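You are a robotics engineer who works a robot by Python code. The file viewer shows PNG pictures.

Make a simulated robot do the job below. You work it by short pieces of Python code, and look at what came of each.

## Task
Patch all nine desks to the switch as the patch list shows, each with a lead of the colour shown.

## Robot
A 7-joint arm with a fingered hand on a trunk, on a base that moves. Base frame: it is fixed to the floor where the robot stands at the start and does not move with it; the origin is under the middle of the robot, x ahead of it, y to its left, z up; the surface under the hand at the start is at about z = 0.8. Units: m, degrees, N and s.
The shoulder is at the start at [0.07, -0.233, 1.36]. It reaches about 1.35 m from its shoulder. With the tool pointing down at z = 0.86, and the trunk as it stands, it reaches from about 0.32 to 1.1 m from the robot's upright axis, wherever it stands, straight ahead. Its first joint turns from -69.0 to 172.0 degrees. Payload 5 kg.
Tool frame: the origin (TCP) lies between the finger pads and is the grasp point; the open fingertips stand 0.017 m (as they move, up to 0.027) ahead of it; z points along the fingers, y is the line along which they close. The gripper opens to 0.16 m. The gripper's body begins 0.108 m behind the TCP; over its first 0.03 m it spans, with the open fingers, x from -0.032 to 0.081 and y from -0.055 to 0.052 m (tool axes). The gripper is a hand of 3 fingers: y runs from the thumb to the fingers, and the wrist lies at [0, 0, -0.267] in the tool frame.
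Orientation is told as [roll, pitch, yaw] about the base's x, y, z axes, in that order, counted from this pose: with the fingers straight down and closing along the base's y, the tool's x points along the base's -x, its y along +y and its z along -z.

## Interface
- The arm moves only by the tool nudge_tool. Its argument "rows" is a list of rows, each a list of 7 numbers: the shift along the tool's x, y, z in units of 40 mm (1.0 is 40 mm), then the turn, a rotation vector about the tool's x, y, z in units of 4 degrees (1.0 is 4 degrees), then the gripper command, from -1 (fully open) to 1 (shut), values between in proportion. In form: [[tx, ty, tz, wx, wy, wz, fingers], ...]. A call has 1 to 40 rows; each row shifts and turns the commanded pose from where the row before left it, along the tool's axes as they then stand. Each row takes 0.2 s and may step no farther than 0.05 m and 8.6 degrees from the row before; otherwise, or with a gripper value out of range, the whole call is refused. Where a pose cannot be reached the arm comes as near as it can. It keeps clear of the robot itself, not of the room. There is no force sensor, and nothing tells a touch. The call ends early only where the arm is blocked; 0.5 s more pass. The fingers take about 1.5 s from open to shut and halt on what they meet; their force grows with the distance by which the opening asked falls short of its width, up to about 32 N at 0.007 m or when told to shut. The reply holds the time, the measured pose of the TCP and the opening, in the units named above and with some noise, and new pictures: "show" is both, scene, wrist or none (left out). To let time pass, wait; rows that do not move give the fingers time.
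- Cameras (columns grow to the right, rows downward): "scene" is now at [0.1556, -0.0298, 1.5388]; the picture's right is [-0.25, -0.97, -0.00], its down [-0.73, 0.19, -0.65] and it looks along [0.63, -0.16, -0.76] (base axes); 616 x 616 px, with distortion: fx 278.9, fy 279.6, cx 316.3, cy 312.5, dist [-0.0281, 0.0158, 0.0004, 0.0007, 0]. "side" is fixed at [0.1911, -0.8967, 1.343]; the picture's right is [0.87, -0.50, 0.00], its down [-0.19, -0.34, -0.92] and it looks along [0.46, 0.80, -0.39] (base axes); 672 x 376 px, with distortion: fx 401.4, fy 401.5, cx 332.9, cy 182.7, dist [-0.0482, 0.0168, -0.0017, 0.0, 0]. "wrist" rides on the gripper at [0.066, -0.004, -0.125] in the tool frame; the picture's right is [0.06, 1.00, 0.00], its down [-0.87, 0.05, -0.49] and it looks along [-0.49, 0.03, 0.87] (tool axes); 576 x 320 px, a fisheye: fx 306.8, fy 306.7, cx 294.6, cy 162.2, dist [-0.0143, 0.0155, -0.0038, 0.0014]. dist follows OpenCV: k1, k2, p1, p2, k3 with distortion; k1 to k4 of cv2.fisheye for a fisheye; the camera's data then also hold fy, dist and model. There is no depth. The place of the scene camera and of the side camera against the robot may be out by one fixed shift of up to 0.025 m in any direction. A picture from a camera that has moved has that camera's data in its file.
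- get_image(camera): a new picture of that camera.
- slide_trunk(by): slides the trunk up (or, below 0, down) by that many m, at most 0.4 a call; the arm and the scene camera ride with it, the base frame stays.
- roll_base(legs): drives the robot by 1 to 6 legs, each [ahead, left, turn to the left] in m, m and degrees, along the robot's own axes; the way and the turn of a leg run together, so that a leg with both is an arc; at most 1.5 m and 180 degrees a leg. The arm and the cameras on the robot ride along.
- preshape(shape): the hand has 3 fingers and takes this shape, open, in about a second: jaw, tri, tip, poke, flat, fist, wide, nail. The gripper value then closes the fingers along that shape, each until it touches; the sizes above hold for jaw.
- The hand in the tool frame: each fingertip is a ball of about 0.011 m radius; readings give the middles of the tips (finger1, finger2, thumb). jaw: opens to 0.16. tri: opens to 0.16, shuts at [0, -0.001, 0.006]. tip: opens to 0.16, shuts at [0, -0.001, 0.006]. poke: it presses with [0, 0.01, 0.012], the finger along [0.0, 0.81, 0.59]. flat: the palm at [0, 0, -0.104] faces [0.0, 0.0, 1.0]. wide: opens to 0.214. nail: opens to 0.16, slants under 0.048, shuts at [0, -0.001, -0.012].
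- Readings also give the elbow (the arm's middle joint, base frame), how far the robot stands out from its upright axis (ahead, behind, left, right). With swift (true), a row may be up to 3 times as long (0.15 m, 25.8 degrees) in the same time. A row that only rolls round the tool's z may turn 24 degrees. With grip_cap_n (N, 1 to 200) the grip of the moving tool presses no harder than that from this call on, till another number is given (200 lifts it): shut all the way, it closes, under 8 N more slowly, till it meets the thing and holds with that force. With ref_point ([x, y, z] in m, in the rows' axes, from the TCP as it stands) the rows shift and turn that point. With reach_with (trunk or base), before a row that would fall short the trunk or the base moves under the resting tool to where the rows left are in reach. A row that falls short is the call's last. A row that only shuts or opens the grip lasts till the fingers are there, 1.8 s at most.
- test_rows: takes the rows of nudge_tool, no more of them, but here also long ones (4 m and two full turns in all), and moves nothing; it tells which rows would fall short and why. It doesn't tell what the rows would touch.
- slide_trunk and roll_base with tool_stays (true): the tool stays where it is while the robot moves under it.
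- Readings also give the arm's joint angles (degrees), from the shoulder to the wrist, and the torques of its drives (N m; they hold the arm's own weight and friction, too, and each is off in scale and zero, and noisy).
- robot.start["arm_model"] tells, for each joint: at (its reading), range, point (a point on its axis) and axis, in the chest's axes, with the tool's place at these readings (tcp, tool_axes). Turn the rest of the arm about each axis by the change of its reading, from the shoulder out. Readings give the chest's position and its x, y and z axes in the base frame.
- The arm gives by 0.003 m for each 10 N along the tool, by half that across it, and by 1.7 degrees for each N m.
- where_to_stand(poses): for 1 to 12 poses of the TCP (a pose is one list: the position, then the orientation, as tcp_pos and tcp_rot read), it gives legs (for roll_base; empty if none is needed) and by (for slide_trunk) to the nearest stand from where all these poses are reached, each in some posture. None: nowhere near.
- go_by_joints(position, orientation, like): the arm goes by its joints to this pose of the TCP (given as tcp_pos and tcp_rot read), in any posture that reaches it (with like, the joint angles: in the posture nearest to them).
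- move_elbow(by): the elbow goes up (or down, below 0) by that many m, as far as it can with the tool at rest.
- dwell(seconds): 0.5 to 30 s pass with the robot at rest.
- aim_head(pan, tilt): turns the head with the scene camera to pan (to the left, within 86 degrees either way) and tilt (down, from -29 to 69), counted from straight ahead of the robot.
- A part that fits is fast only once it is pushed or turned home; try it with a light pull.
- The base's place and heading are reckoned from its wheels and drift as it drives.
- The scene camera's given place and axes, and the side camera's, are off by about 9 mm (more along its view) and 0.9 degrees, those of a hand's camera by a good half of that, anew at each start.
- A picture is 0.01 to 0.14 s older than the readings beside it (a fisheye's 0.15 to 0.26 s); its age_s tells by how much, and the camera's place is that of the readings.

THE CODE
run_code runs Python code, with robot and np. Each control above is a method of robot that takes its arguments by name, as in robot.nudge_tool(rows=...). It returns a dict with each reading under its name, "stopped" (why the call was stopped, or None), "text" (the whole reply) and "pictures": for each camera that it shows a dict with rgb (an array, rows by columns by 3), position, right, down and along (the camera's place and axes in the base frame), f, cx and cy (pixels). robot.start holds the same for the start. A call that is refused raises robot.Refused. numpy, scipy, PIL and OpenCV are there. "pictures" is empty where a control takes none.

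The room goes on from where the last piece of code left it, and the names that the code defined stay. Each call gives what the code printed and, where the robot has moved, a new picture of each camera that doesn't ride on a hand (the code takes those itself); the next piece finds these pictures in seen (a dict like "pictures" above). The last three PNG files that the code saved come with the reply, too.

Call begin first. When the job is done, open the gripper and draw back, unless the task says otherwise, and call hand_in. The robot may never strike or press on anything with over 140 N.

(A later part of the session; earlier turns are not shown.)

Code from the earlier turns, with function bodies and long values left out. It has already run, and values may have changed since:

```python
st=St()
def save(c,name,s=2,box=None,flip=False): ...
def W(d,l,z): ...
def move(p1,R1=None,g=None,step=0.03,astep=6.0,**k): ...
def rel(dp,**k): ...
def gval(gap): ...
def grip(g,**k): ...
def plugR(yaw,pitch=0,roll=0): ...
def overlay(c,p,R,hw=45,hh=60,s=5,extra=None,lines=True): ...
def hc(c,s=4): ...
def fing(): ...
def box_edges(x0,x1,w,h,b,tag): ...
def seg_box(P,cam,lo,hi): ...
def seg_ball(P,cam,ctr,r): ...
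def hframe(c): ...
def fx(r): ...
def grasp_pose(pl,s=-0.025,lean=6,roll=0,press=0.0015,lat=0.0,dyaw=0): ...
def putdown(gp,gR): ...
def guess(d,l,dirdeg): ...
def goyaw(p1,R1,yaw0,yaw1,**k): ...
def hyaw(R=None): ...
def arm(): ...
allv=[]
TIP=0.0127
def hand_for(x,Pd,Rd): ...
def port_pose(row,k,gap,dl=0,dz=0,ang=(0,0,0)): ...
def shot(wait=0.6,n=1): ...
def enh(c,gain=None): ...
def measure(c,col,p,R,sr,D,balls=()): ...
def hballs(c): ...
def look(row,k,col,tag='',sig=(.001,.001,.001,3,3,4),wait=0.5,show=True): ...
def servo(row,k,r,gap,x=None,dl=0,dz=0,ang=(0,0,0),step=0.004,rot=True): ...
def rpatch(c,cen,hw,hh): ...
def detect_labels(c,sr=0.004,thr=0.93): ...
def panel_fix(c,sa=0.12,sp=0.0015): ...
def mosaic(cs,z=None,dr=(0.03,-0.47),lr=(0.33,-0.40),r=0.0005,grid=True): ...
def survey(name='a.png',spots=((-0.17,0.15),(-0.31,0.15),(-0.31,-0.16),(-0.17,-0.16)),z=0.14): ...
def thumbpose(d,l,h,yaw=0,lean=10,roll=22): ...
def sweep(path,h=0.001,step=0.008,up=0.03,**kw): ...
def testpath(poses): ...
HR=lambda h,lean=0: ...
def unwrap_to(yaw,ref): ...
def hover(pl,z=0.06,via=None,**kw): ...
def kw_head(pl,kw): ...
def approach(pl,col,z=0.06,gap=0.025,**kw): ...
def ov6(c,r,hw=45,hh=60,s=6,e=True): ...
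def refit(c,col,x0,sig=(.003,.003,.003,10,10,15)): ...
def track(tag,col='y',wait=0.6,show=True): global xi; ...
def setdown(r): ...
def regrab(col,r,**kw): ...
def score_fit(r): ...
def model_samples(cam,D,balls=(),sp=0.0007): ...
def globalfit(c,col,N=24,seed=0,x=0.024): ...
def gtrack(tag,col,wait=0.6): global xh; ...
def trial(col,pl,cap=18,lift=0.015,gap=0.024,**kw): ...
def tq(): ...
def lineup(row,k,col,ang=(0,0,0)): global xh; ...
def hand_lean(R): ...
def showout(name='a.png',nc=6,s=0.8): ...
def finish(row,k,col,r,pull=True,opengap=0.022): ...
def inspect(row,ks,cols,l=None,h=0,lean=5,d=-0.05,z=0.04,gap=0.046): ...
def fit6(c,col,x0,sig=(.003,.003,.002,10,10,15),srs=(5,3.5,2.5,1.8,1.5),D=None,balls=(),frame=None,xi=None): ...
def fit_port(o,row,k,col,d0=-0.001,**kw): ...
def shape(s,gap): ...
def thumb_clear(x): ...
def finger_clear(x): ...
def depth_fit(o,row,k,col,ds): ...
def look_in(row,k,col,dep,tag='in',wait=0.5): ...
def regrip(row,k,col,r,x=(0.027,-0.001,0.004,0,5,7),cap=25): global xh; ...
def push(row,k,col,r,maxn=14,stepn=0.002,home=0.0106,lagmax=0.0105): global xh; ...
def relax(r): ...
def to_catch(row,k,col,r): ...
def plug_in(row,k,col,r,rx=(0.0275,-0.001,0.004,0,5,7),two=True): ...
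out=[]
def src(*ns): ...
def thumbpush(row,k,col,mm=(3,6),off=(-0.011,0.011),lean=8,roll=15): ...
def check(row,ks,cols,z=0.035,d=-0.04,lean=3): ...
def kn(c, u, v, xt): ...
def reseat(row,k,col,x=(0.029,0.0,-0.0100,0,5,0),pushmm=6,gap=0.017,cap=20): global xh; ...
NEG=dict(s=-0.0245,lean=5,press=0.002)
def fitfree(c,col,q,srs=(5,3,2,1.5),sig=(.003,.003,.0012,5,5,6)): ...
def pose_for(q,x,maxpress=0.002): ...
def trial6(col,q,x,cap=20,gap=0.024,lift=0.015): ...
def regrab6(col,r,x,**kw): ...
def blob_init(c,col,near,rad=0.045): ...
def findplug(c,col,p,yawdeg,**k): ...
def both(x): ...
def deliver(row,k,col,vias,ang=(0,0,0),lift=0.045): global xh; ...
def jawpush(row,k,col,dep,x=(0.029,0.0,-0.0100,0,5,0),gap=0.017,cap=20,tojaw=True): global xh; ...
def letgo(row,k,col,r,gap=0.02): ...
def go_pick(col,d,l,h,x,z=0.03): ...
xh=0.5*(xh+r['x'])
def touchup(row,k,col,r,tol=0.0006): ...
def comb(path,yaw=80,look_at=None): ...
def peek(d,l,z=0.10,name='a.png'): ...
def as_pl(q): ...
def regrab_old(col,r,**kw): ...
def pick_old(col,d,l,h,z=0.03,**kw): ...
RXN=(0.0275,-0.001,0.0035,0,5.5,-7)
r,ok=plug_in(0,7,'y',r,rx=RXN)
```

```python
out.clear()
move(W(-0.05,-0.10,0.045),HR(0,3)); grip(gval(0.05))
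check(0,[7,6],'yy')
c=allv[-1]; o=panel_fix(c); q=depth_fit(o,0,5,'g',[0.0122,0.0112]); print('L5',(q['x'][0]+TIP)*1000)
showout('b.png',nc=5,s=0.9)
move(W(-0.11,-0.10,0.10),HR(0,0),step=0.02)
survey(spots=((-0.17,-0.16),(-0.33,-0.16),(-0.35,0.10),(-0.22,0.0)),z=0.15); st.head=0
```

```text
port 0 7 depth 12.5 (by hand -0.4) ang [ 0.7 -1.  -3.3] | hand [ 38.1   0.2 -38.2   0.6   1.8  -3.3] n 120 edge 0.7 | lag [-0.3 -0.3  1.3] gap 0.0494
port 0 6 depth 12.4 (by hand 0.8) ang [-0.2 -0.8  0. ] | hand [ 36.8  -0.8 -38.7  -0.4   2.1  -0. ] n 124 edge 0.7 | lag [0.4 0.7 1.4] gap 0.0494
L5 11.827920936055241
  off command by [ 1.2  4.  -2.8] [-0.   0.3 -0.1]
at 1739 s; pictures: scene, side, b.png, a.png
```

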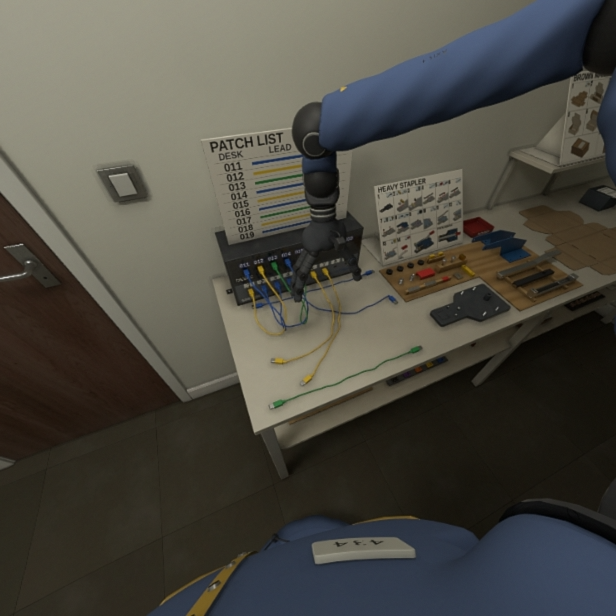

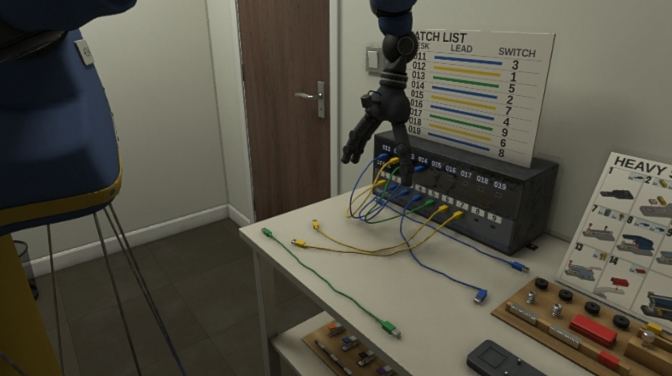

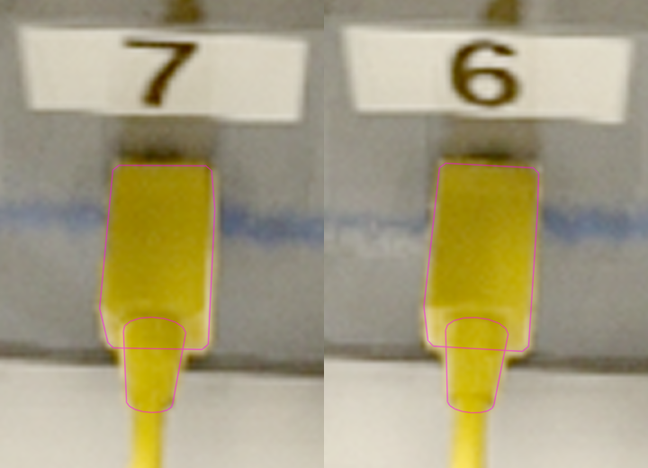

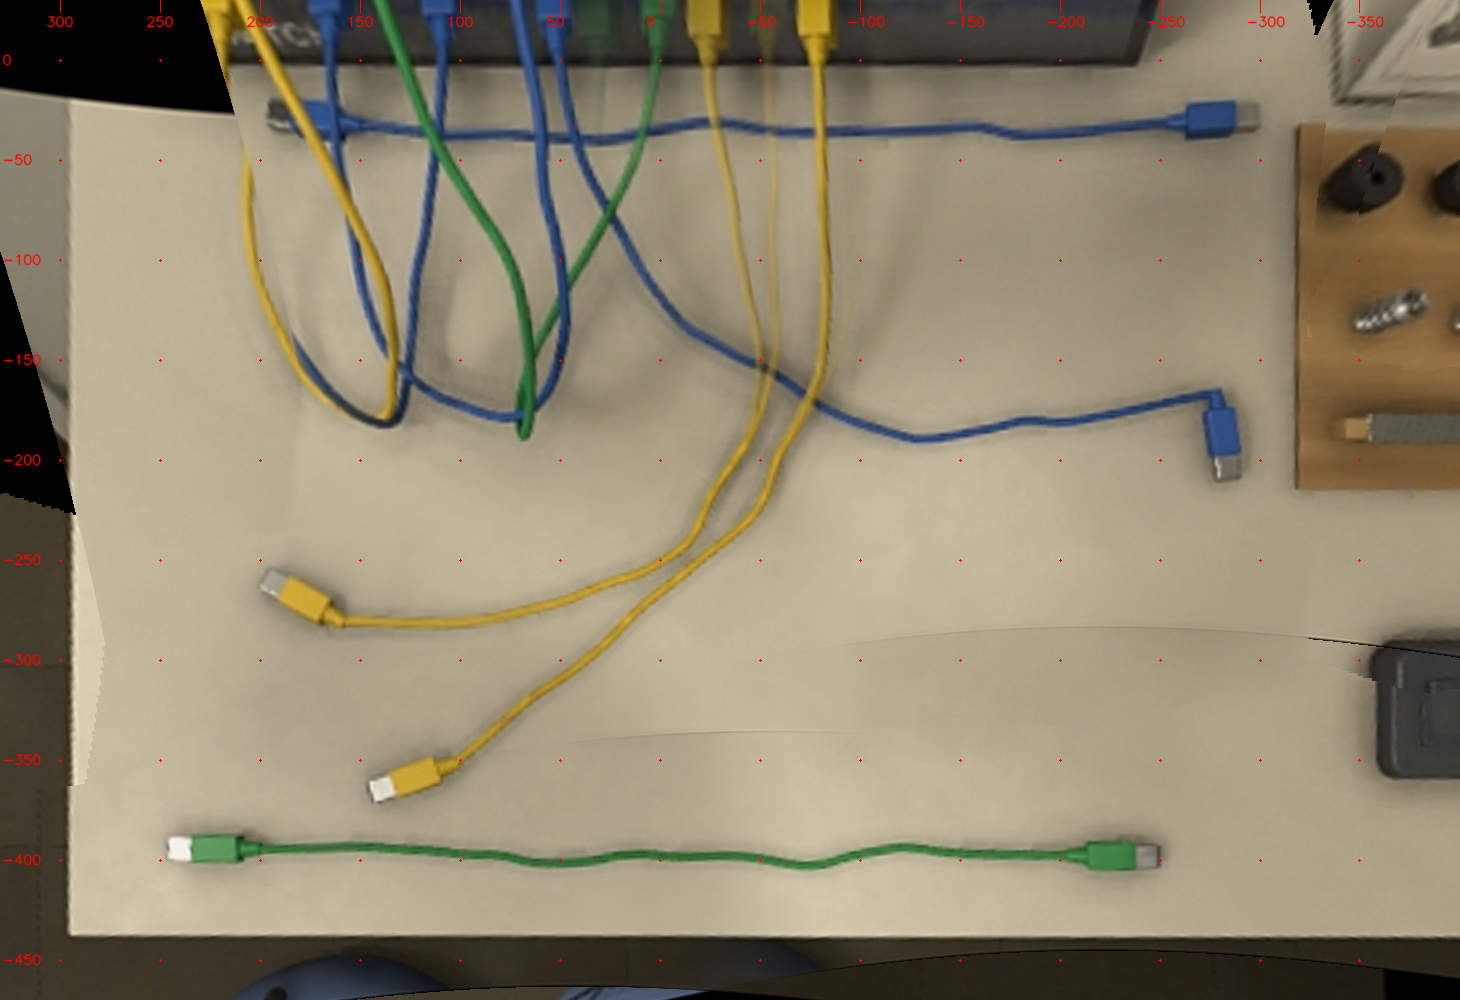

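```python
out.clear()
move(W(-0.13,-0.09,0.12),HR(0,0),step=0.03); grip(gval(0.05))
move(W(-0.075,-0.05,0.09),HR(32,0),step=0.02); move(W(-0.075,-0.05,0.035),HR(32,0),step=0.01)
for i in range(2): q=look_in(0,5,'g',0.0122,'L5')
save(allv[-1],'b.png',2,flip=True); showout(nc=3,s=1)
move(W(-0.09,-0.06,0.10),HR(32,0),step=0.02); move(W(-0.15,-0.06,0.13),HR(0,0),step=0.02); st.head=0
```

```text
L5 depth 12.0 (by hand -41.9) ang [ 0.4 -1.5 -0.2] | hand [ 91.8   4.7 -37.1 -31.5  -1.1  -0.3] n 161 edge 0.7 | lag [-1.4 -1.7  1.3] gap 0.0496
L5 depth 12.1 (by hand -42.0) ang [ 0.2 -1.7 -0.3] | hand [ 91.8   4.6 -37.1 -31.6  -1.3  -0.4] n 163 edge 0.7 | lag [-1.4 -1.6  1.2] gap 0.0496
at 1751 s; pictures: scene, side, b.png, a.png
```

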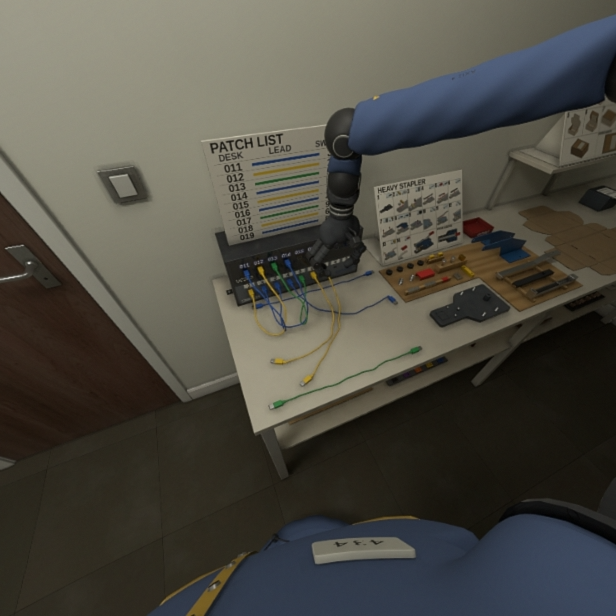

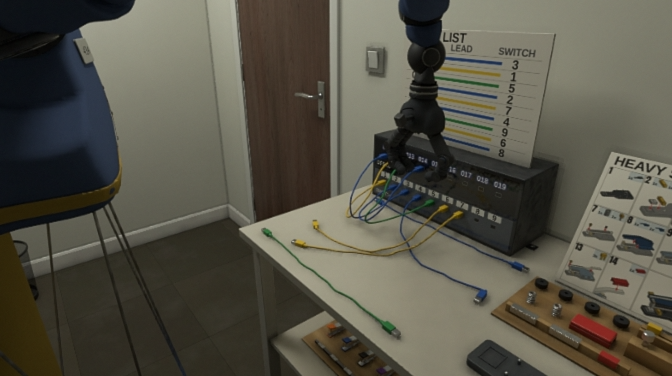

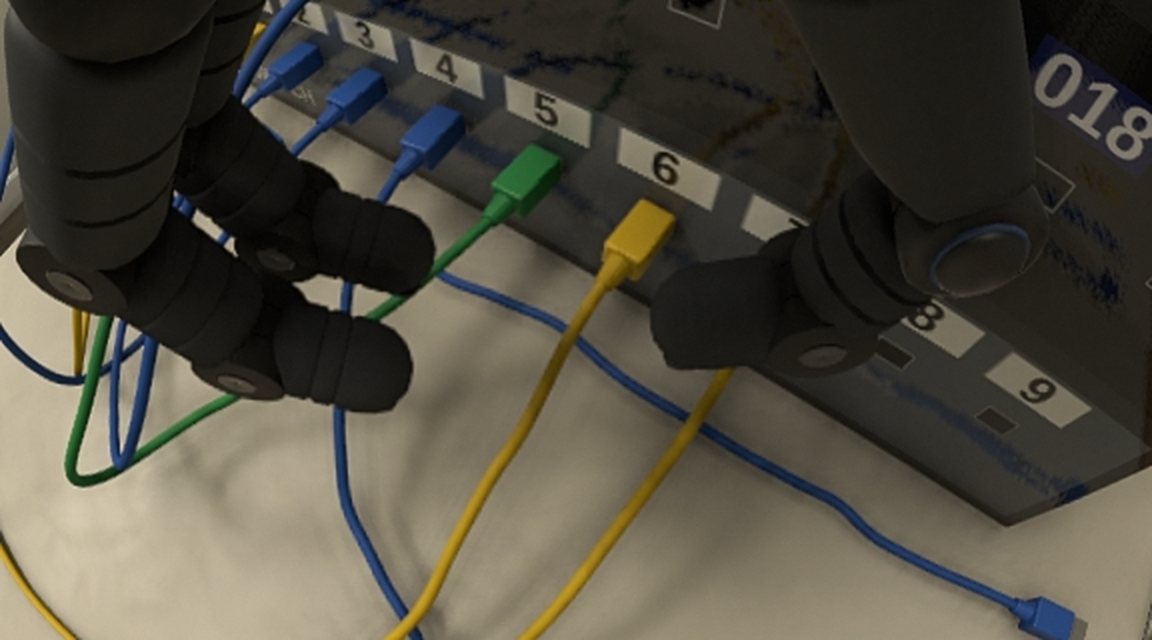

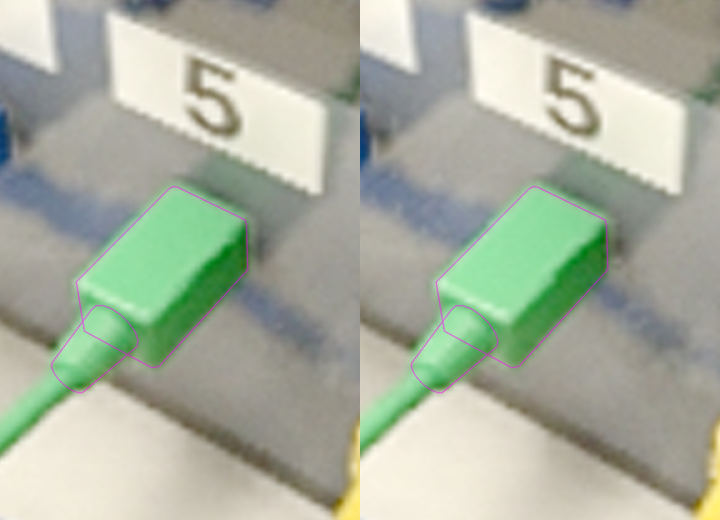

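```python
out.clear()
comb([(-0.378,0.112),(-0.368,0.115),(-0.358,0.118)],yaw=45)
grip(gval(0.05))
r=pick_old('y',-0.340,0.127,105,**NEG)
showout(nc=3,s=1); save(st.c,'b.png',2,flip=True)
```

```text
found [-348.42  143.86  -54.01] ypr [116.5   0.7   1.8] n 158 rms 0.19 126
[ 1.  -0.7  1. ] 0.0238 [[14.4, 22.0, -13.2], [-14.1, 21.2, -10.7], [0.2, -24.1, -13.0]]
open [24.77 -0.78  4.78] ypr [-0.1  5.2 -0.2] n 155 rms 0.18
firm 71 [26.02  0.04  4.65] ypr [ 5.1  3.6 -6.2] n 98 rms 0.22 spread 5 [1.2 0.2 1.5 1.4 0.8 4.9] gap 0.0041 [  6.3  15.1 -17.6]
clear -6.6 3.1
at 1779 s; pictures: scene, side, a.png, b.png
```

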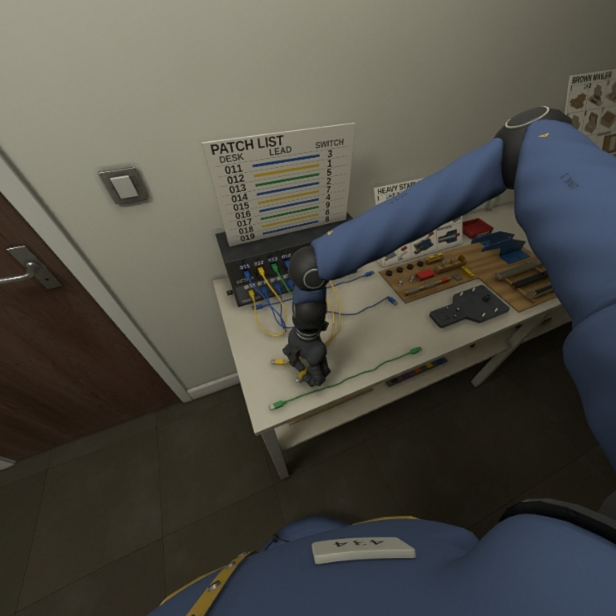

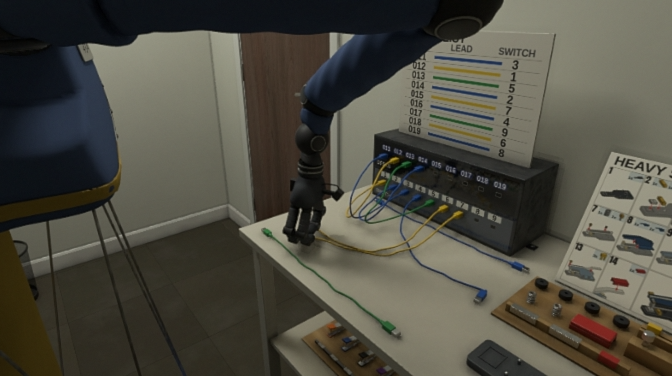

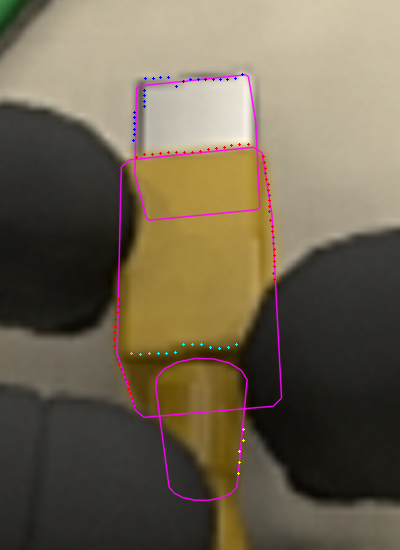

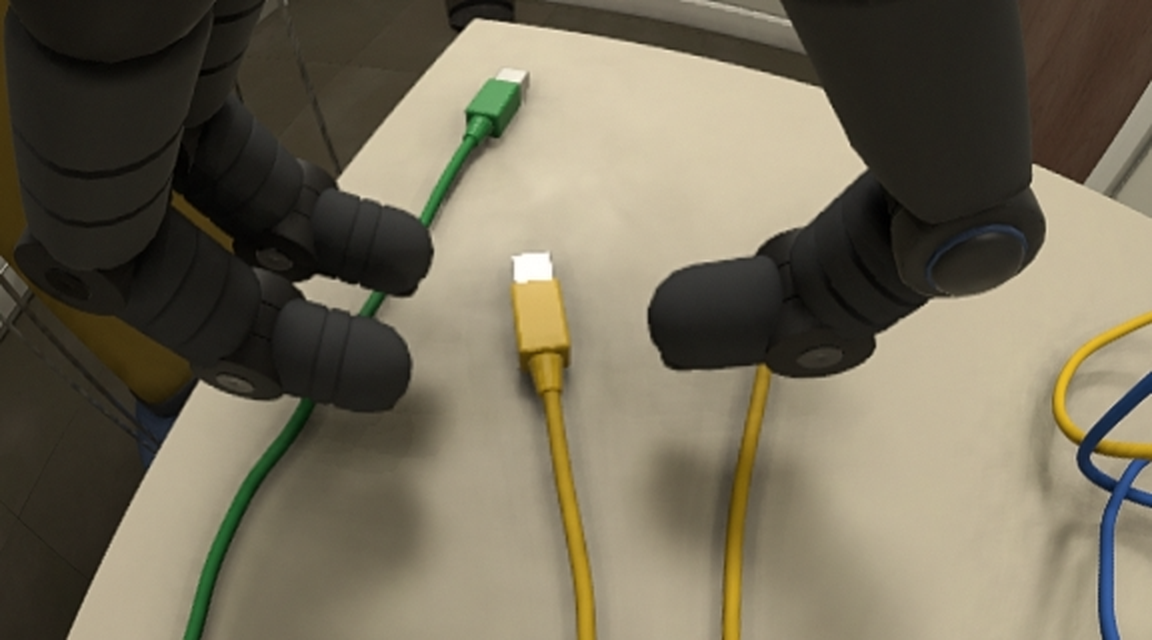

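```python
out.clear()
r=deliver(1,5,'y',vias=[(-0.30,0.085,0.06,85),(-0.22,0.03,0.12,45),(-0.14,-0.005,0.125,10)],ang=(0,0,1))
r=touchup(1,5,'y',r)
print(finger_clear(xh))
if finger_clear(xh)>0: r,ok=plug_in(1,5,'y',r,rx=RXN); print(ok)
showout(nc=7,s=0.65)
```

```text
carried 79 [27.58  0.14  2.9 ] ypr [ 4.5 -0.8 -7.5] n 102 rms 0.19 spread 2 [0.3 0.1 0.4 0.1 0.2 0.2] gap 0.0039 [  6.3  15.1 -17.6]
   clear thumb -3.5 fingers 6.2
far tip [-22.09   0.28   5.2 ] (ref [-21.87   0.16   5.14] ) ang [0.2 0.6 1.6] | hand [27.35  0.2   3.18] ypr [ 4.7  0.3 -6.8] n 92 rms 0.31 | lag [-0.1  0.2  0.9] nd 20 gap 0.0039
9 tip [-10.56  -0.88  -0.51] (ref [-10.26   0.03  -0.65] ) ang [-1.3  1.  -0.3] | hand [27.18 -0.38  3.46] ypr [ 3.1  0.4 -8.7] n 90 rms 0.21 | lag [-1.3  0.2  0.5] nd 16 gap 0.0039
4 tip [-3.61 -0.78  0.45] (ref [-3.33 -0.41  0.27] ) ang [-0.4  0.7  0.2] | hand [27.05 -0.38  3.66] ypr [ 3.5  0.8 -8.5] n 96 rms 0.21 | lag [-0.7 -0.1  0.7] nd 12 gap 0.0039
1 tip [-0.82 -0.46 -0.4 ] (ref [-0.86 -0.47 -0.26] ) ang [-0.2  0.8  2.4] | hand [27.28 -0.18  3.39] ypr [ 3.7  1.  -6.3] n 93 rms 0.21 | lag [-0.5 -0.6  0.4] nd 11 gap 0.0039
    dtq [-0.54 -0.18 -0.17 -0.09  0.01  0.08  0.  ]
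5.93067234503084
enter tip [ 0.74 -0.05  1.09] (ref [ 0.88 -0.03  0.69] ) ang [-0.1  0.2 -1.4] | hand [27.09 -0.19  3.8 ] ypr [  3.9   0.5 -10. ] n 92 rms 0.20 | lag [-0.8 -0.4  1.2] nd 10 gap 0.0039
      lean 0.3 extra lag 0.3 dtq [-0.31 -0.01  0.06  0.01]
enter tip [ 2.66 -0.06  0.37] (ref [ 2.74 -0.27  0.21] ) ang [ 0.2  0.  -0.4] | hand [27.15 -0.07  3.5 ] ypr [ 4.2  0.3 -9.1] n 98 rms 0.20 | lag [-0.9 -0.6  0.7] nd 9 gap 0.0039
      lean 0.2 extra lag 0.4 dtq [-0.19  0.07  0.07  0.  ]
in depth 3.4 (by hand 3.5) ang [-0.5 -0.5 -0.6] | hand [27.1 -0.3  3.5  3.6 -0.4 -9.2] n 75 edge 0.8 | lag [-2.2 -0.5  0.4] gap 0.0033
      lean 0.2 extra lag 1.6 dtq [-0.85  1.39 -0.65  0.03]
in depth 4.1 (by hand 4.2) ang [-0.5  0.2 -1.2] | hand [27.1 -0.3  3.3  3.5  0.3 -9.8] n 74 edge 0.7 | lag [-3.4 -0.3  0.5] gap 0.0033
      lean 0.2 extra lag 2.9 dtq [-1.59  1.69 -0.87  0.03]
in depth 6.3 (by hand 6.6) ang [-0.3 -0.  -1.5] | hand [ 26.9  -0.2   3.6   3.6   0.1 -10.1] n 72 edge 0.7 | lag [-3.  -0.3  0.2] gap 0.0031
      lean 0.2 extra lag 2.5 dtq [-2.12  1.97 -1.07  0.04]
open depth 6.2 (by hand 5.6) ang [ 1.4 -0.9  1.9] | hand [27.5  0.9  2.9  5.5 -0.5 -6.8] n 74 edge 0.5 | lag [-1.4 -0.5  0.9] gap 0.0217
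placed depth 5.7 (by hand 6.4) ang [ 1.3 -1.6 -0.4] | hand [26.8  0.1  3.9  1.3  4.  -7.3] n 73 edge 0.9 | lag [-1.1 -0.4  0.5] gap 0.0216
placed depth 5.2 (by hand 6.0) ang [ 4.5 -0.7 -0.7] | hand [26.7 -0.5  3.5  4.4  5.3 -7.2] n 70 edge 0.8 | lag [-1.6 -0.8  0.4] gap 0.0216
gripped depth 5.4 (by hand 5.7) ang [ 0.9 -0.3 -0.6] | hand [27.2 -1.3  3.6  0.9  5.2 -7.4] n 66 edge 0.9 | lag [-1.8 -1.1  0.3] gap 0.0034
in depth 6.3 (by hand 6.5) ang [ 0.8 -0.6 -0.5] | hand [27.  -1.3  3.4  0.8  4.9 -7.3] n 64 edge 0.9 | lag [-2.7 -1.2  0.5] gap 0.0021
      lean 5.4 extra lag 1.1 dtq [-1.14  1.98 -0.82 -0.02]
in depth 7.5 (by hand 7.7) ang [ 0.8 -0.4 -0.5] | hand [26.8 -1.3  3.5  0.7  5.1 -7.3] n 66 edge 0.8 | lag [-3.4 -1.4  0.4] gap 0.0021
      lean 5.5 extra lag 1.8 dtq [-2.72  2.69 -1.38  0.03]
in depth 8.5 (by hand 8.8) ang [ 0.6  0.1 -0.2] | hand [26.7 -1.6  3.5  0.5  5.6 -7. ] n 63 edge 0.8 | lag [-4.2 -1.   0.4] gap 0.0021
      lean 5.4 extra lag 2.6 dtq [-3.23  3.39 -1.69 -0.03]
in depth 11.0 (by hand 11.0) ang [ 1.   0.1 -0.7] | hand [26.8 -1.4  3.4  0.9  5.7 -7.4] n 60 edge 0.7 | lag [-3.8 -1.1  0.5] gap 0.002
      lean 5.4 extra lag 2.2 dtq [-2.86  2.91 -1.52  0.01]
in depth 12.6 (by hand 12.5) ang [ 0.2 -0.2 -0.3] | hand [26.9 -1.7  3.5  0.2  5.2 -7.1] n 67 edge 0.7 | lag [-4.4 -0.7  0.5] gap 0.002
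      lean 5.4 extra lag 2.8 dtq [-2.56  3.28 -1.24 -0.02]
in depth 12.8 (by hand 13.1) ang [ 0.5 -0.6 -0.9] | hand [26.7 -1.6  3.9  0.5  4.9 -7.7] n 65 edge 0.7 | lag [-5.8 -0.7 -0. ] gap 0.0021
      lean 5.5 extra lag 4.2 dtq [-3.9   4.54 -2.22 -0.03]
in depth 12.8 (by hand 13.2) ang [ 0.2 -0.4 -1.3] | hand [26.4 -1.6  4.   0.2  5.1 -8.1] n 64 edge 0.6 | lag [-7.6 -0.6  0. ] gap 0.0021
      lean 5.5 extra lag 6.0 dtq [-5.69  6.12 -2.96 -0.05]
in depth 12.8 (by hand 13.3) ang [ 0.2 -0.9 -1.1] | hand [26.1 -1.7  4.1  0.2  4.6 -7.9] n 60 edge 0.6 | lag [-9.3 -0.6 -0.1] gap 0.0024
      lean 5.5 extra lag 7.7 dtq [-8.2   8.08 -4.29  0.02]
HOME
open depth 12.8 (by hand 13.4) ang [-0.4 -2.5 -0.6] | hand [25.7 -2.2  3.3 -0.4  3.  -7.6] n 122 edge 0.8 | lag [-1.3 -0.3  0.9] gap 0.0237
home
at 1819 s; pictures: scene, side, a.png
```

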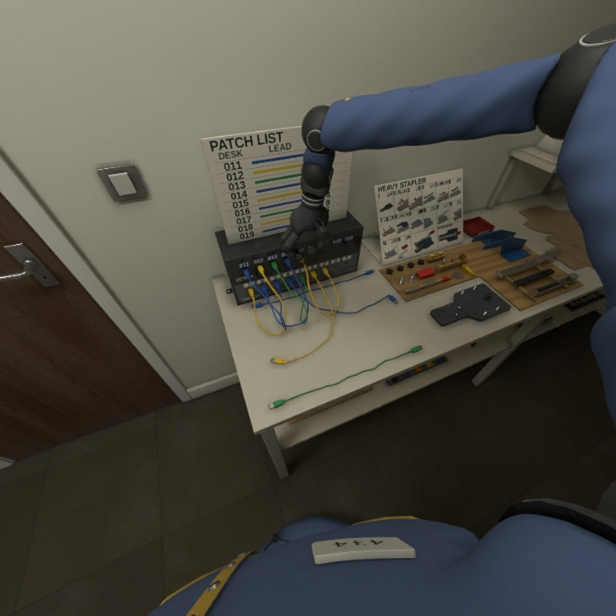

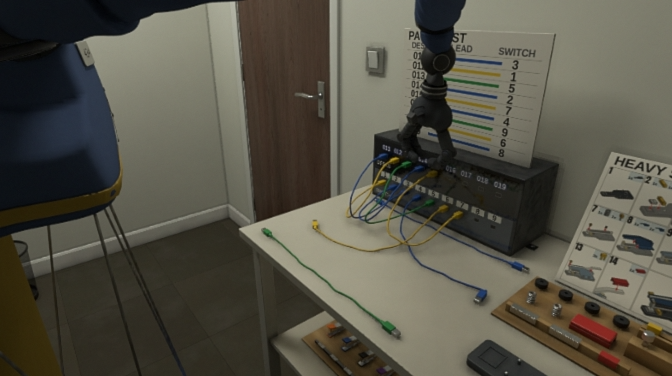

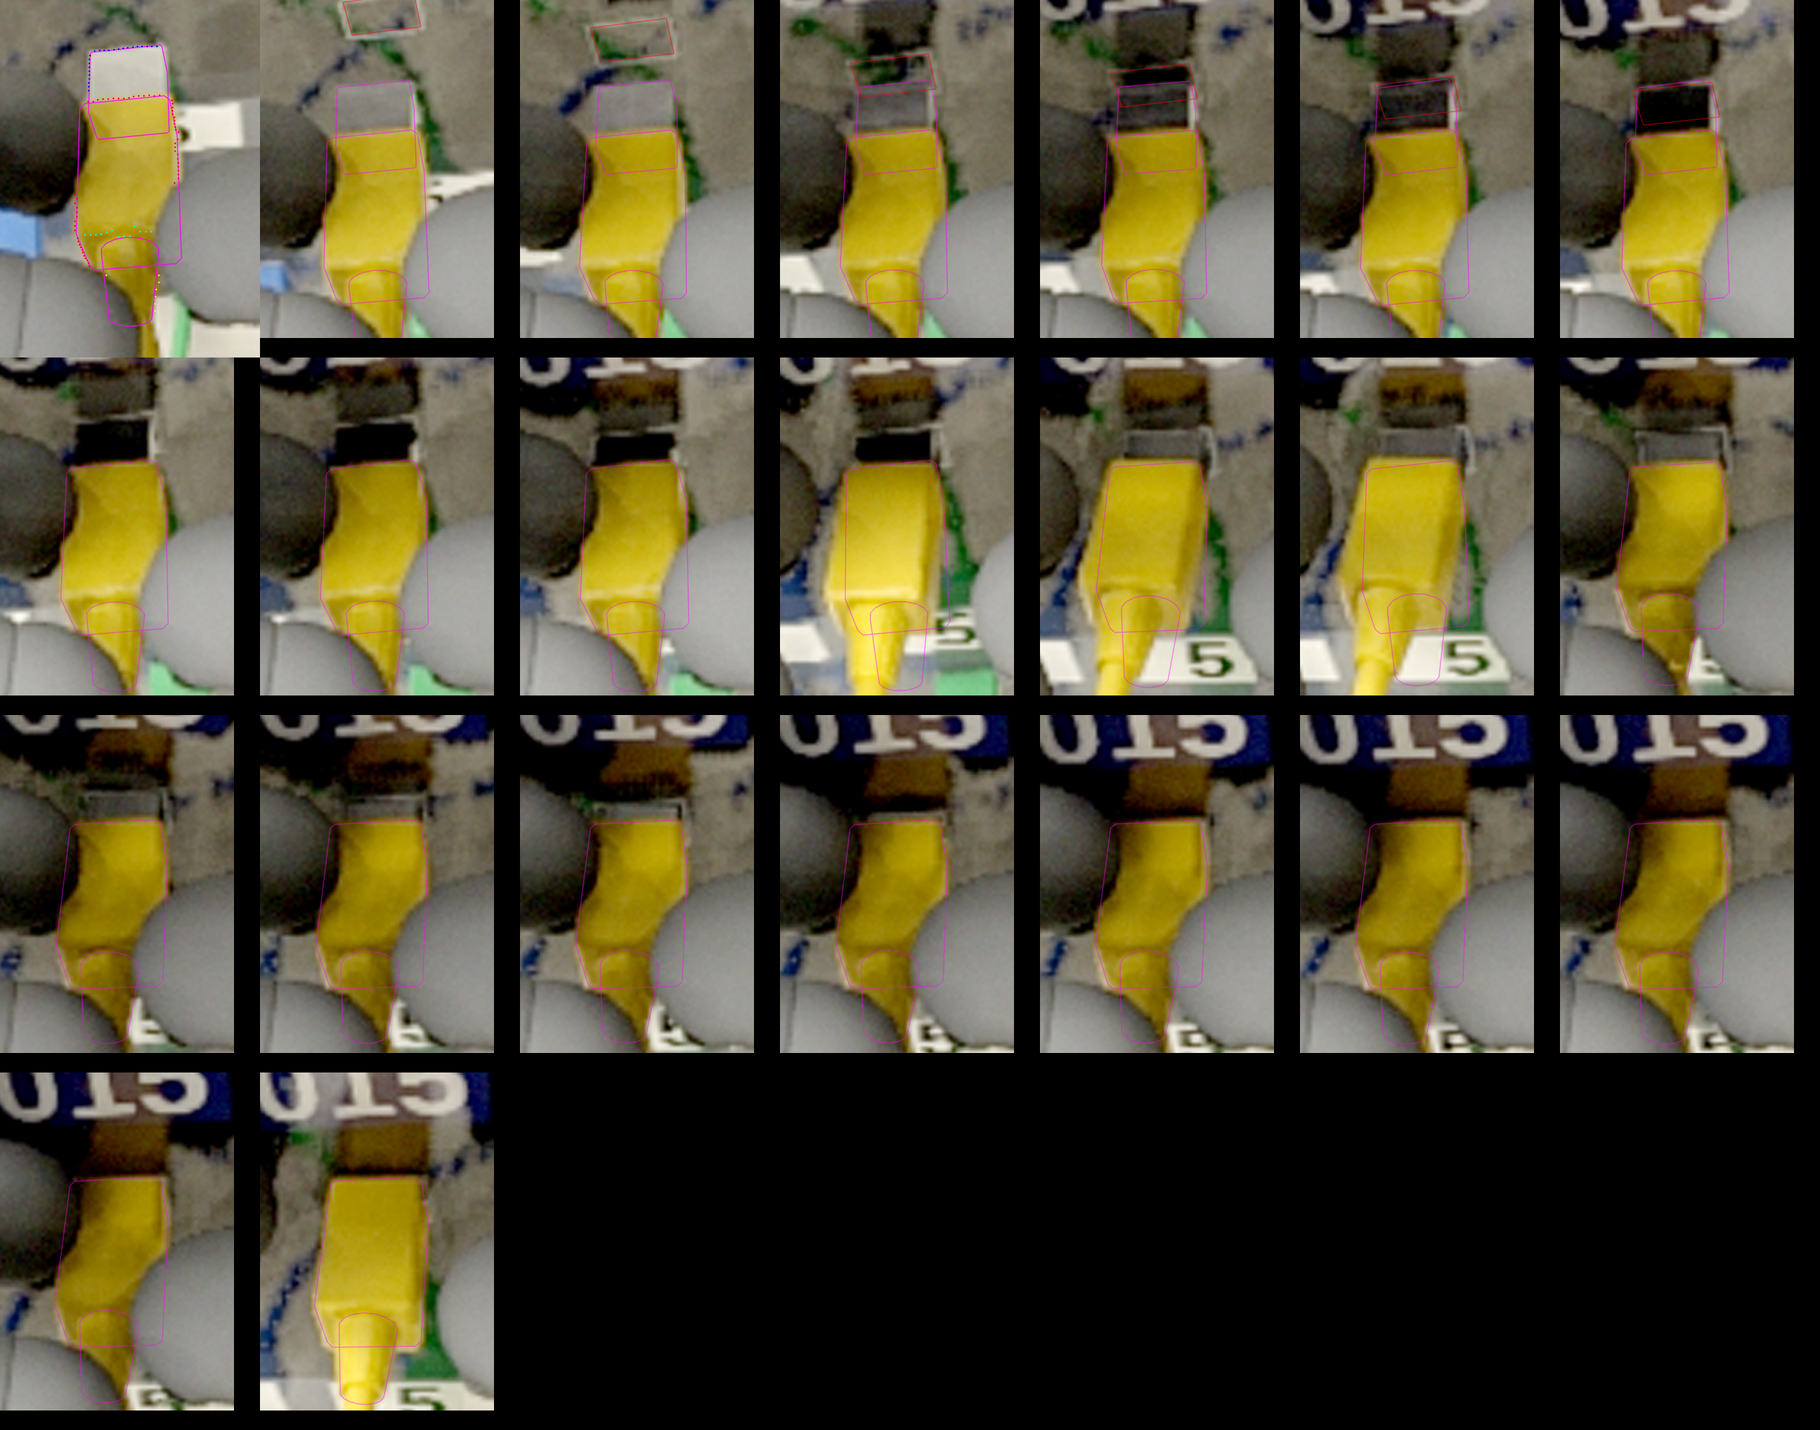

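```python
rel((-0.05,-0.03,0.02),step=0.02)
comb([(-0.207,-0.260),(-0.207,-0.272),(-0.207,-0.283)],yaw=20)
c=comb([(-0.152,-0.235),(-0.18,-0.23),(-0.205,-0.222)],yaw=20,look_at=(-0.23,-0.17))
```

```text
at 1843 s; pictures: scene, side, a.png
```

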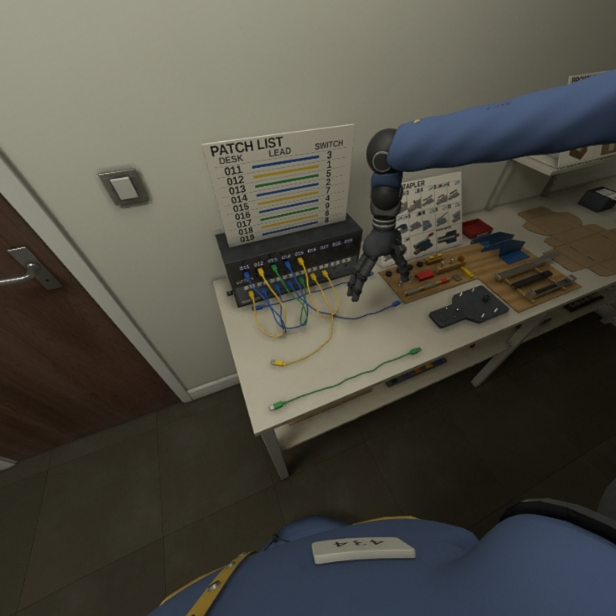

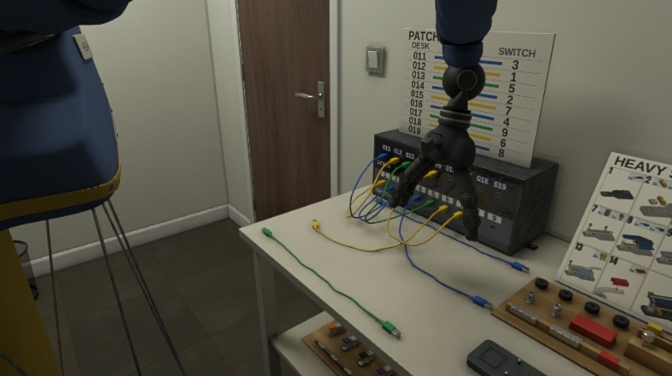

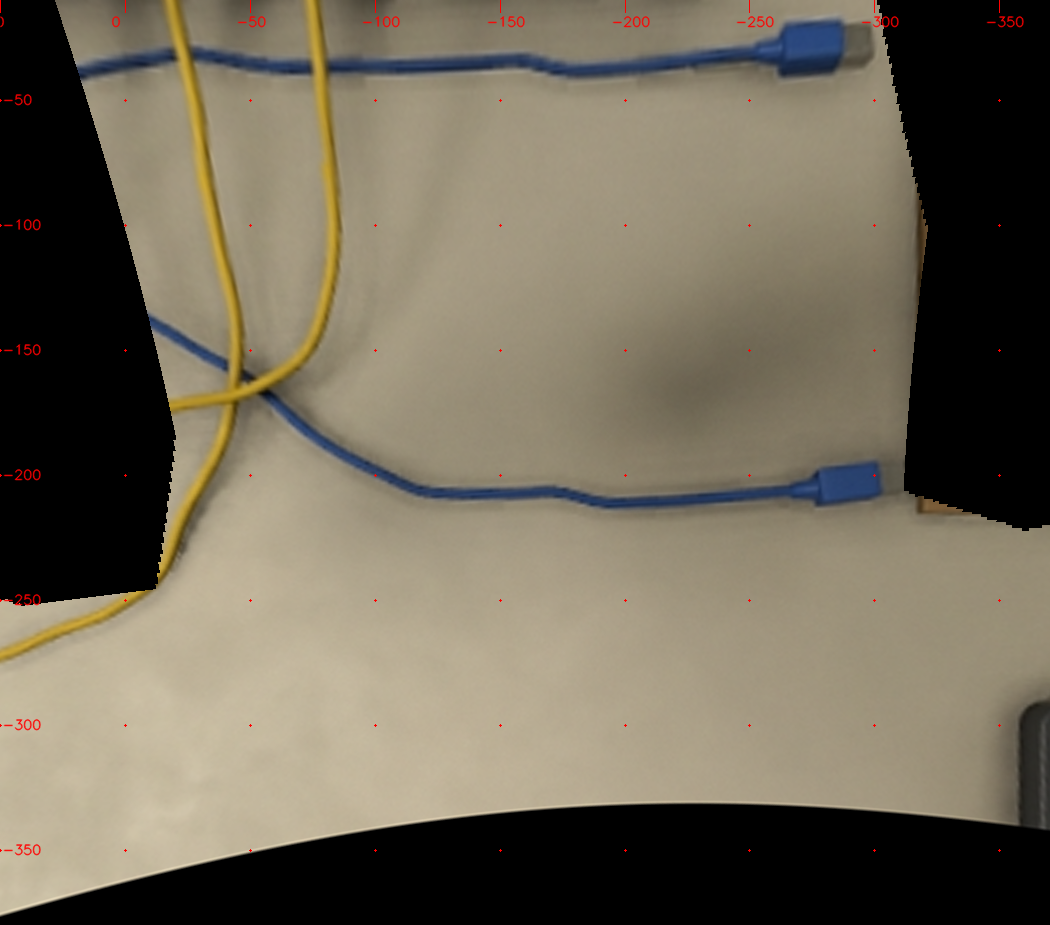

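```python
out.clear()
r=pick_old('b',-0.203,-0.289,-83,**NEG)
showout(nc=3,s=1); save(st.c,'b.png',2,flip=True)
```

```text
found [-203.74 -302.88  -53.96] ypr [-82.8  -2.1   0. ] n 159 rms 0.19 128
[-0.3  0.4  1.5] 0.0238 [[15.3, 21.4, -13.6], [-14.8, 21.5, -12.5], [-0.3, -23.8, -13.1]]
open [23.41 -2.13  5.51] ypr [0.3 3.5 0.2] n 155 rms 0.18
firm 78 [24.57 -1.9   5.94] ypr [-1.3 -0.3 -6.1] n 93 rms 0.14 spread 3 [0.2 0.1 0.2 0.1 0.1 1. ] gap 0.0035 [  8.3  13.4 -16.7]
clear -5.9 2.3
at 1860 s; pictures: scene, side, a.png, b.png
```

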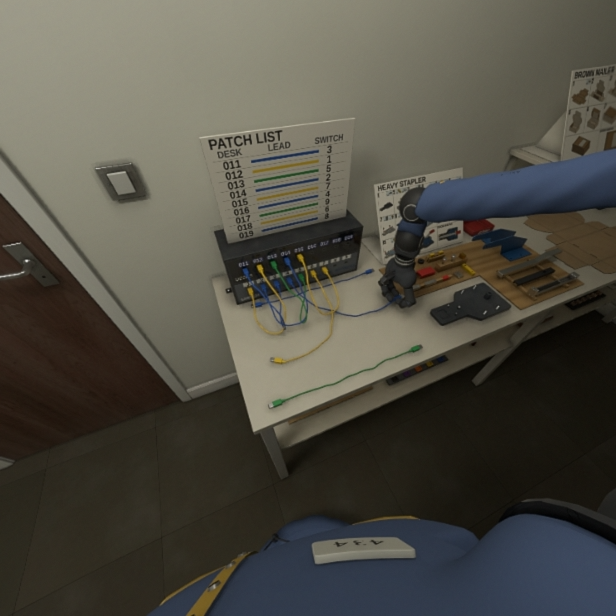

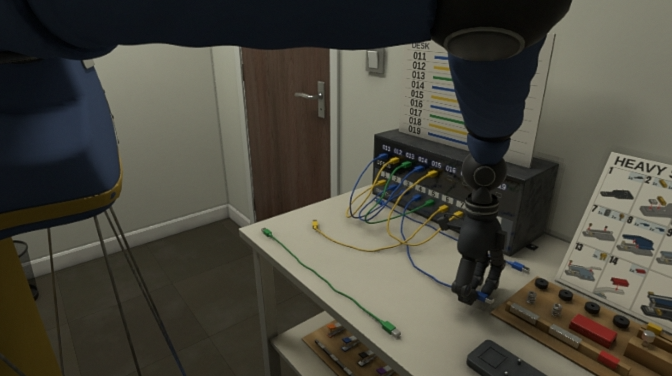

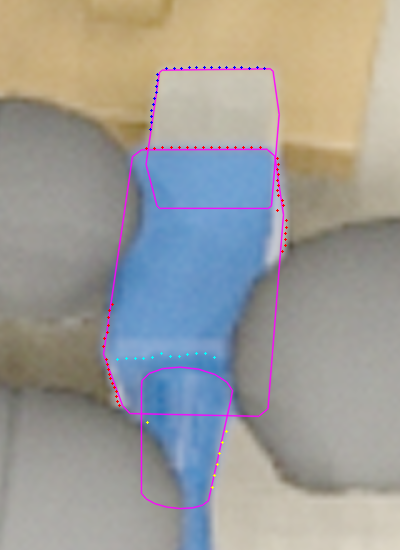

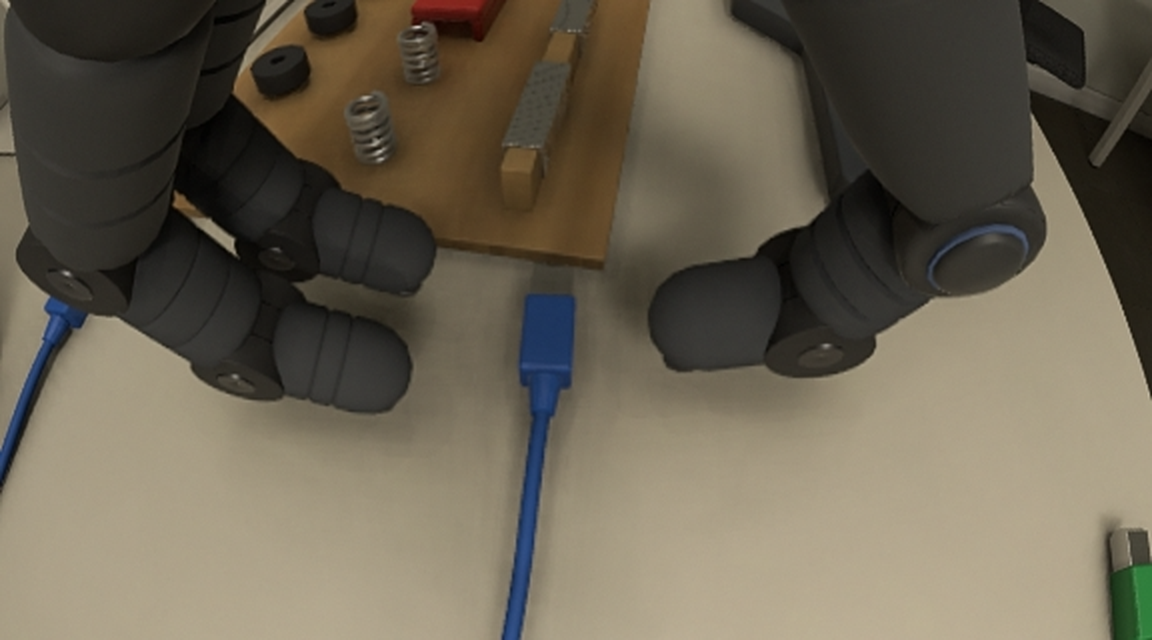

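```python
out.clear()
r=deliver(1,6,'b',vias=[(-0.20,-0.24,-0.005,-75),(-0.19,-0.165,0.075,-50),(-0.15,-0.085,0.12,-20)],ang=(0,0,1.5),lift=0.01)
r=touchup(1,6,'b',r)
print(finger_clear(xh))
if finger_clear(xh)>-0.5: r,ok=plug_in(1,6,'b',r,rx=RXN); print(ok)
showout(nc=7,s=0.65)
```

```text
carried 73 [27.12 -1.77  3.23] ypr [-1.4 -2.5 -8.5] n 93 rms 0.23 spread 4 [0.5 0.  0.6 0.1 0.4 0.4] gap 0.0034 [  8.3  13.4 -16.7]
   clear thumb -3.9 fingers 7.0
far tip [-23.59  -1.15   5.25] (ref [-23.07  -0.93   4.41] ) ang [-0.1  0.   3. ] | hand [26.57 -1.81  4.19] ypr [-1.4 -2.  -6.8] n 92 rms 0.13 | lag [-0.5 -0.5  0.5] nd 16 gap 0.0034
9 tip [-8.87 -0.51  0.18] (ref [-8.6  -0.2  -0.44] ) ang [-0.1  0.   2. ] | hand [26.5  -1.9   4.41] ypr [-1.8 -2.4 -7.4] n 79 rms 0.15 | lag [-0.1 -0.9  0.1] nd 9 gap 0.0034
4 tip [-4.78  0.82  0.7 ] (ref [-4.69  1.03  0.43] ) ang [-0.   0.3  1.2] | hand [26.54 -1.97  4.38] ypr [-1.8 -2.4 -7.8] n 74 rms 0.08 | lag [-0.8  0.   0.8] nd 8 gap 0.0034
1 tip [-1.6  -0.31  0.55] (ref [-1.37 -0.13  0.1 ] ) ang [0.  0.3 1.1] | hand [26.37 -1.94  4.64] ypr [-1.8 -2.3 -8. ] n 91 rms 0.16 | lag [-1.2 -0.2  0.9] nd 8 gap 0.0034
    dtq [-0.5  -1.24  0.02 -0.55  0.1   0.2  -0.07]
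5.462373361832564
enter tip [0.85 0.08 0.64] (ref [ 1.26  0.38 -0.  ] ) ang [-0.2  0.5  0.7] | hand [26.16 -2.    4.85] ypr [-1.9 -2.3 -8.5] n 87 rms 0.20 | lag [-0.6  0.3  1.1] nd 7 gap 0.0034
      lean -2.8 extra lag -0.6 dtq [-0.61  0.03  0.11 -0.04]
enter tip [ 2.93  0.31 -0.28] (ref [3.44 0.35 0.03] ) ang [0.4 1.7 1.4] | hand [26.1  -1.97  4.16] ypr [-1.6 -1.  -7.7] n 92 rms 0.16 | lag [-0.4  0.2  1.1] nd 7 gap 0.0032
      lean -2.7 extra lag -0.8 dtq [-0.93  0.66 -0.11 -0.03]
in depth 3.5 (by hand 4.4) ang [1.  0.2 0.6] | hand [25.7 -1.8  4.7 -0.7 -2.4 -8.5] n 68 edge 0.8 | lag [-1.4  0.2  0.4] gap 0.0026
      lean -2.7 extra lag 0.2 dtq [-1.94  1.96 -0.68 -0.02]
in depth 4.6 (by hand 5.0) ang [1.4 0.3 0.4] | hand [25.7 -1.7  4.7 -0.4 -2.2 -8.6] n 67 edge 0.7 | lag [-2.3 -0.1  0.4] gap 0.0023
      lean -2.7 extra lag 1.1 dtq [-3.08  2.67 -1.15 -0.02]
in depth 6.5 (by hand 6.9) ang [ 1.2 -0.4 -0.1] | hand [25.5 -1.8  4.9 -0.4 -2.8 -9. ] n 67 edge 0.6 | lag [-2.2  0.2  0.1] gap 0.0022
      lean -2.7 extra lag 1.0 dtq [-3.09  3.27 -1.18 -0.01]
open depth 5.7 (by hand 8.7) ang [ 1.1 -0.4  1.4] | hand [22.7 -3.8  3.2 -0.5 -2.9 -7.8] n 81 edge 0.3 | lag [0.8 1.  1.9] gap 0.0211
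placed depth 4.2 (by hand 5.1) ang [-1.9 -1.8  1. ] | hand [26.7 -1.6  4.3 -1.5  3.7 -5.8] n 52 edge 0.8 | lag [0.2 0.7 1.1] gap 0.0216
placed depth 5.0 (by hand 5.0) ang [-2.  -0.8 -1.3] | hand [27.5 -0.8  3.8 -1.7  4.6 -8.2] n 64 edge 0.8 | lag [0.2 0.3 0.7] gap 0.0211
gripped depth 4.6 (by hand 4.8) ang [ 2.7 -1.  -0.1] | hand [27.2  0.4  3.3  3.   5.1 -6.4] n 60 edge 1.0 | lag [0.  0.3 1.1] gap 0.0021
in depth 4.4 (by hand 4.7) ang [ 1.2 -0.9 -0.2] | hand [26.9  0.1  3.3  1.5  5.  -6.6] n 53 edge 1.0 | lag [-1.8  0.3  1.2] gap 0.0005
      lean 5.7 extra lag 2.0 dtq [-2.    1.51 -0.79 -0.03]
in depth 5.2 (by hand 5.4) ang [ 1.7 -1.1  0.1] | hand [26.7 -0.1  2.9  2.1  4.9 -6.3] n 51 edge 1.0 | lag [-2.9  0.6  1.6] gap 0.0002
      lean 5.8 extra lag 3.1 dtq [-3.39  3.28 -1.84 -0.05]
in depth 5.3 (by hand 5.7) ang [ 1.9 -0.6  0.6] | hand [26.4 -0.   2.8  2.1  5.4 -5.8] n 54 edge 1.0 | lag [-4.5  0.4  1.6] gap 0.0002
      lean 5.8 extra lag 4.7 dtq [-5.77  3.68 -2.58 -0.04]
in depth 6.2 (by hand 6.4) ang [ 2.  -0.8 -0.1] | hand [26.5 -0.   2.7  2.2  5.1 -6.5] n 50 edge 1.0 | lag [-5.6  0.4  1.8] gap 0.0002
      lean 5.7 extra lag 5.8 dtq [-6.9   5.14 -3.51 -0.02]
in depth 6.1 (by hand 6.7) ang [ 1.9 -0.8  0.2] | hand [26.   0.   2.9  2.1  5.2 -6.2] n 50 edge 1.0 | lag [-7.2  0.3  1.6] gap 0.0002
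      lean 5.8 extra lag 7.4 dtq [-9.01  6.13 -4.43 -0.02]
in depth 6.3 (by hand 6.8) ang [ 1.6 -0.9 -0.6] | hand [25.8 -0.1  3.1  1.8  5.  -7. ] n 47 edge 1.0 | lag [-8.8  0.4  1.5] gap 0.0003
      lean 5.7 extra lag 9.0 dtq [-10.3    7.49  -5.17  -0.03]
in depth 6.8 (by hand 7.2) ang [ 2.  -0.9 -0.7] | hand [25.7 -0.1  3.   2.2  5.  -7. ] n 47 edge 1.0 | lag [-10.2   0.5   1.6] gap 0.0005
      lean 5.7 extra lag 10.4 dtq [-11.93   8.85  -5.79   0.  ]
in depth 11.4 (by hand 11.6) ang [ 1.  -1.  -0.5] | hand [25.6 -0.5  2.5  1.4  4.8 -7. ] n 44 edge 0.9 | lag [-7.6  0.8  2.3] gap 0.0005
      lean 5.7 extra lag 7.8 dtq [-8.41  6.12 -3.86 -0.1 ]
HOME
open depth 11.8 (by hand 11.6) ang [ 0.4 -1.5  0.5] | hand [26.   0.1  4.5  0.9  4.2 -6. ] n 113 edge 0.7 | lag [0.3 0.3 0.1] gap 0.0211
home
at 1899 s; pictures: scene, side, a.png
```

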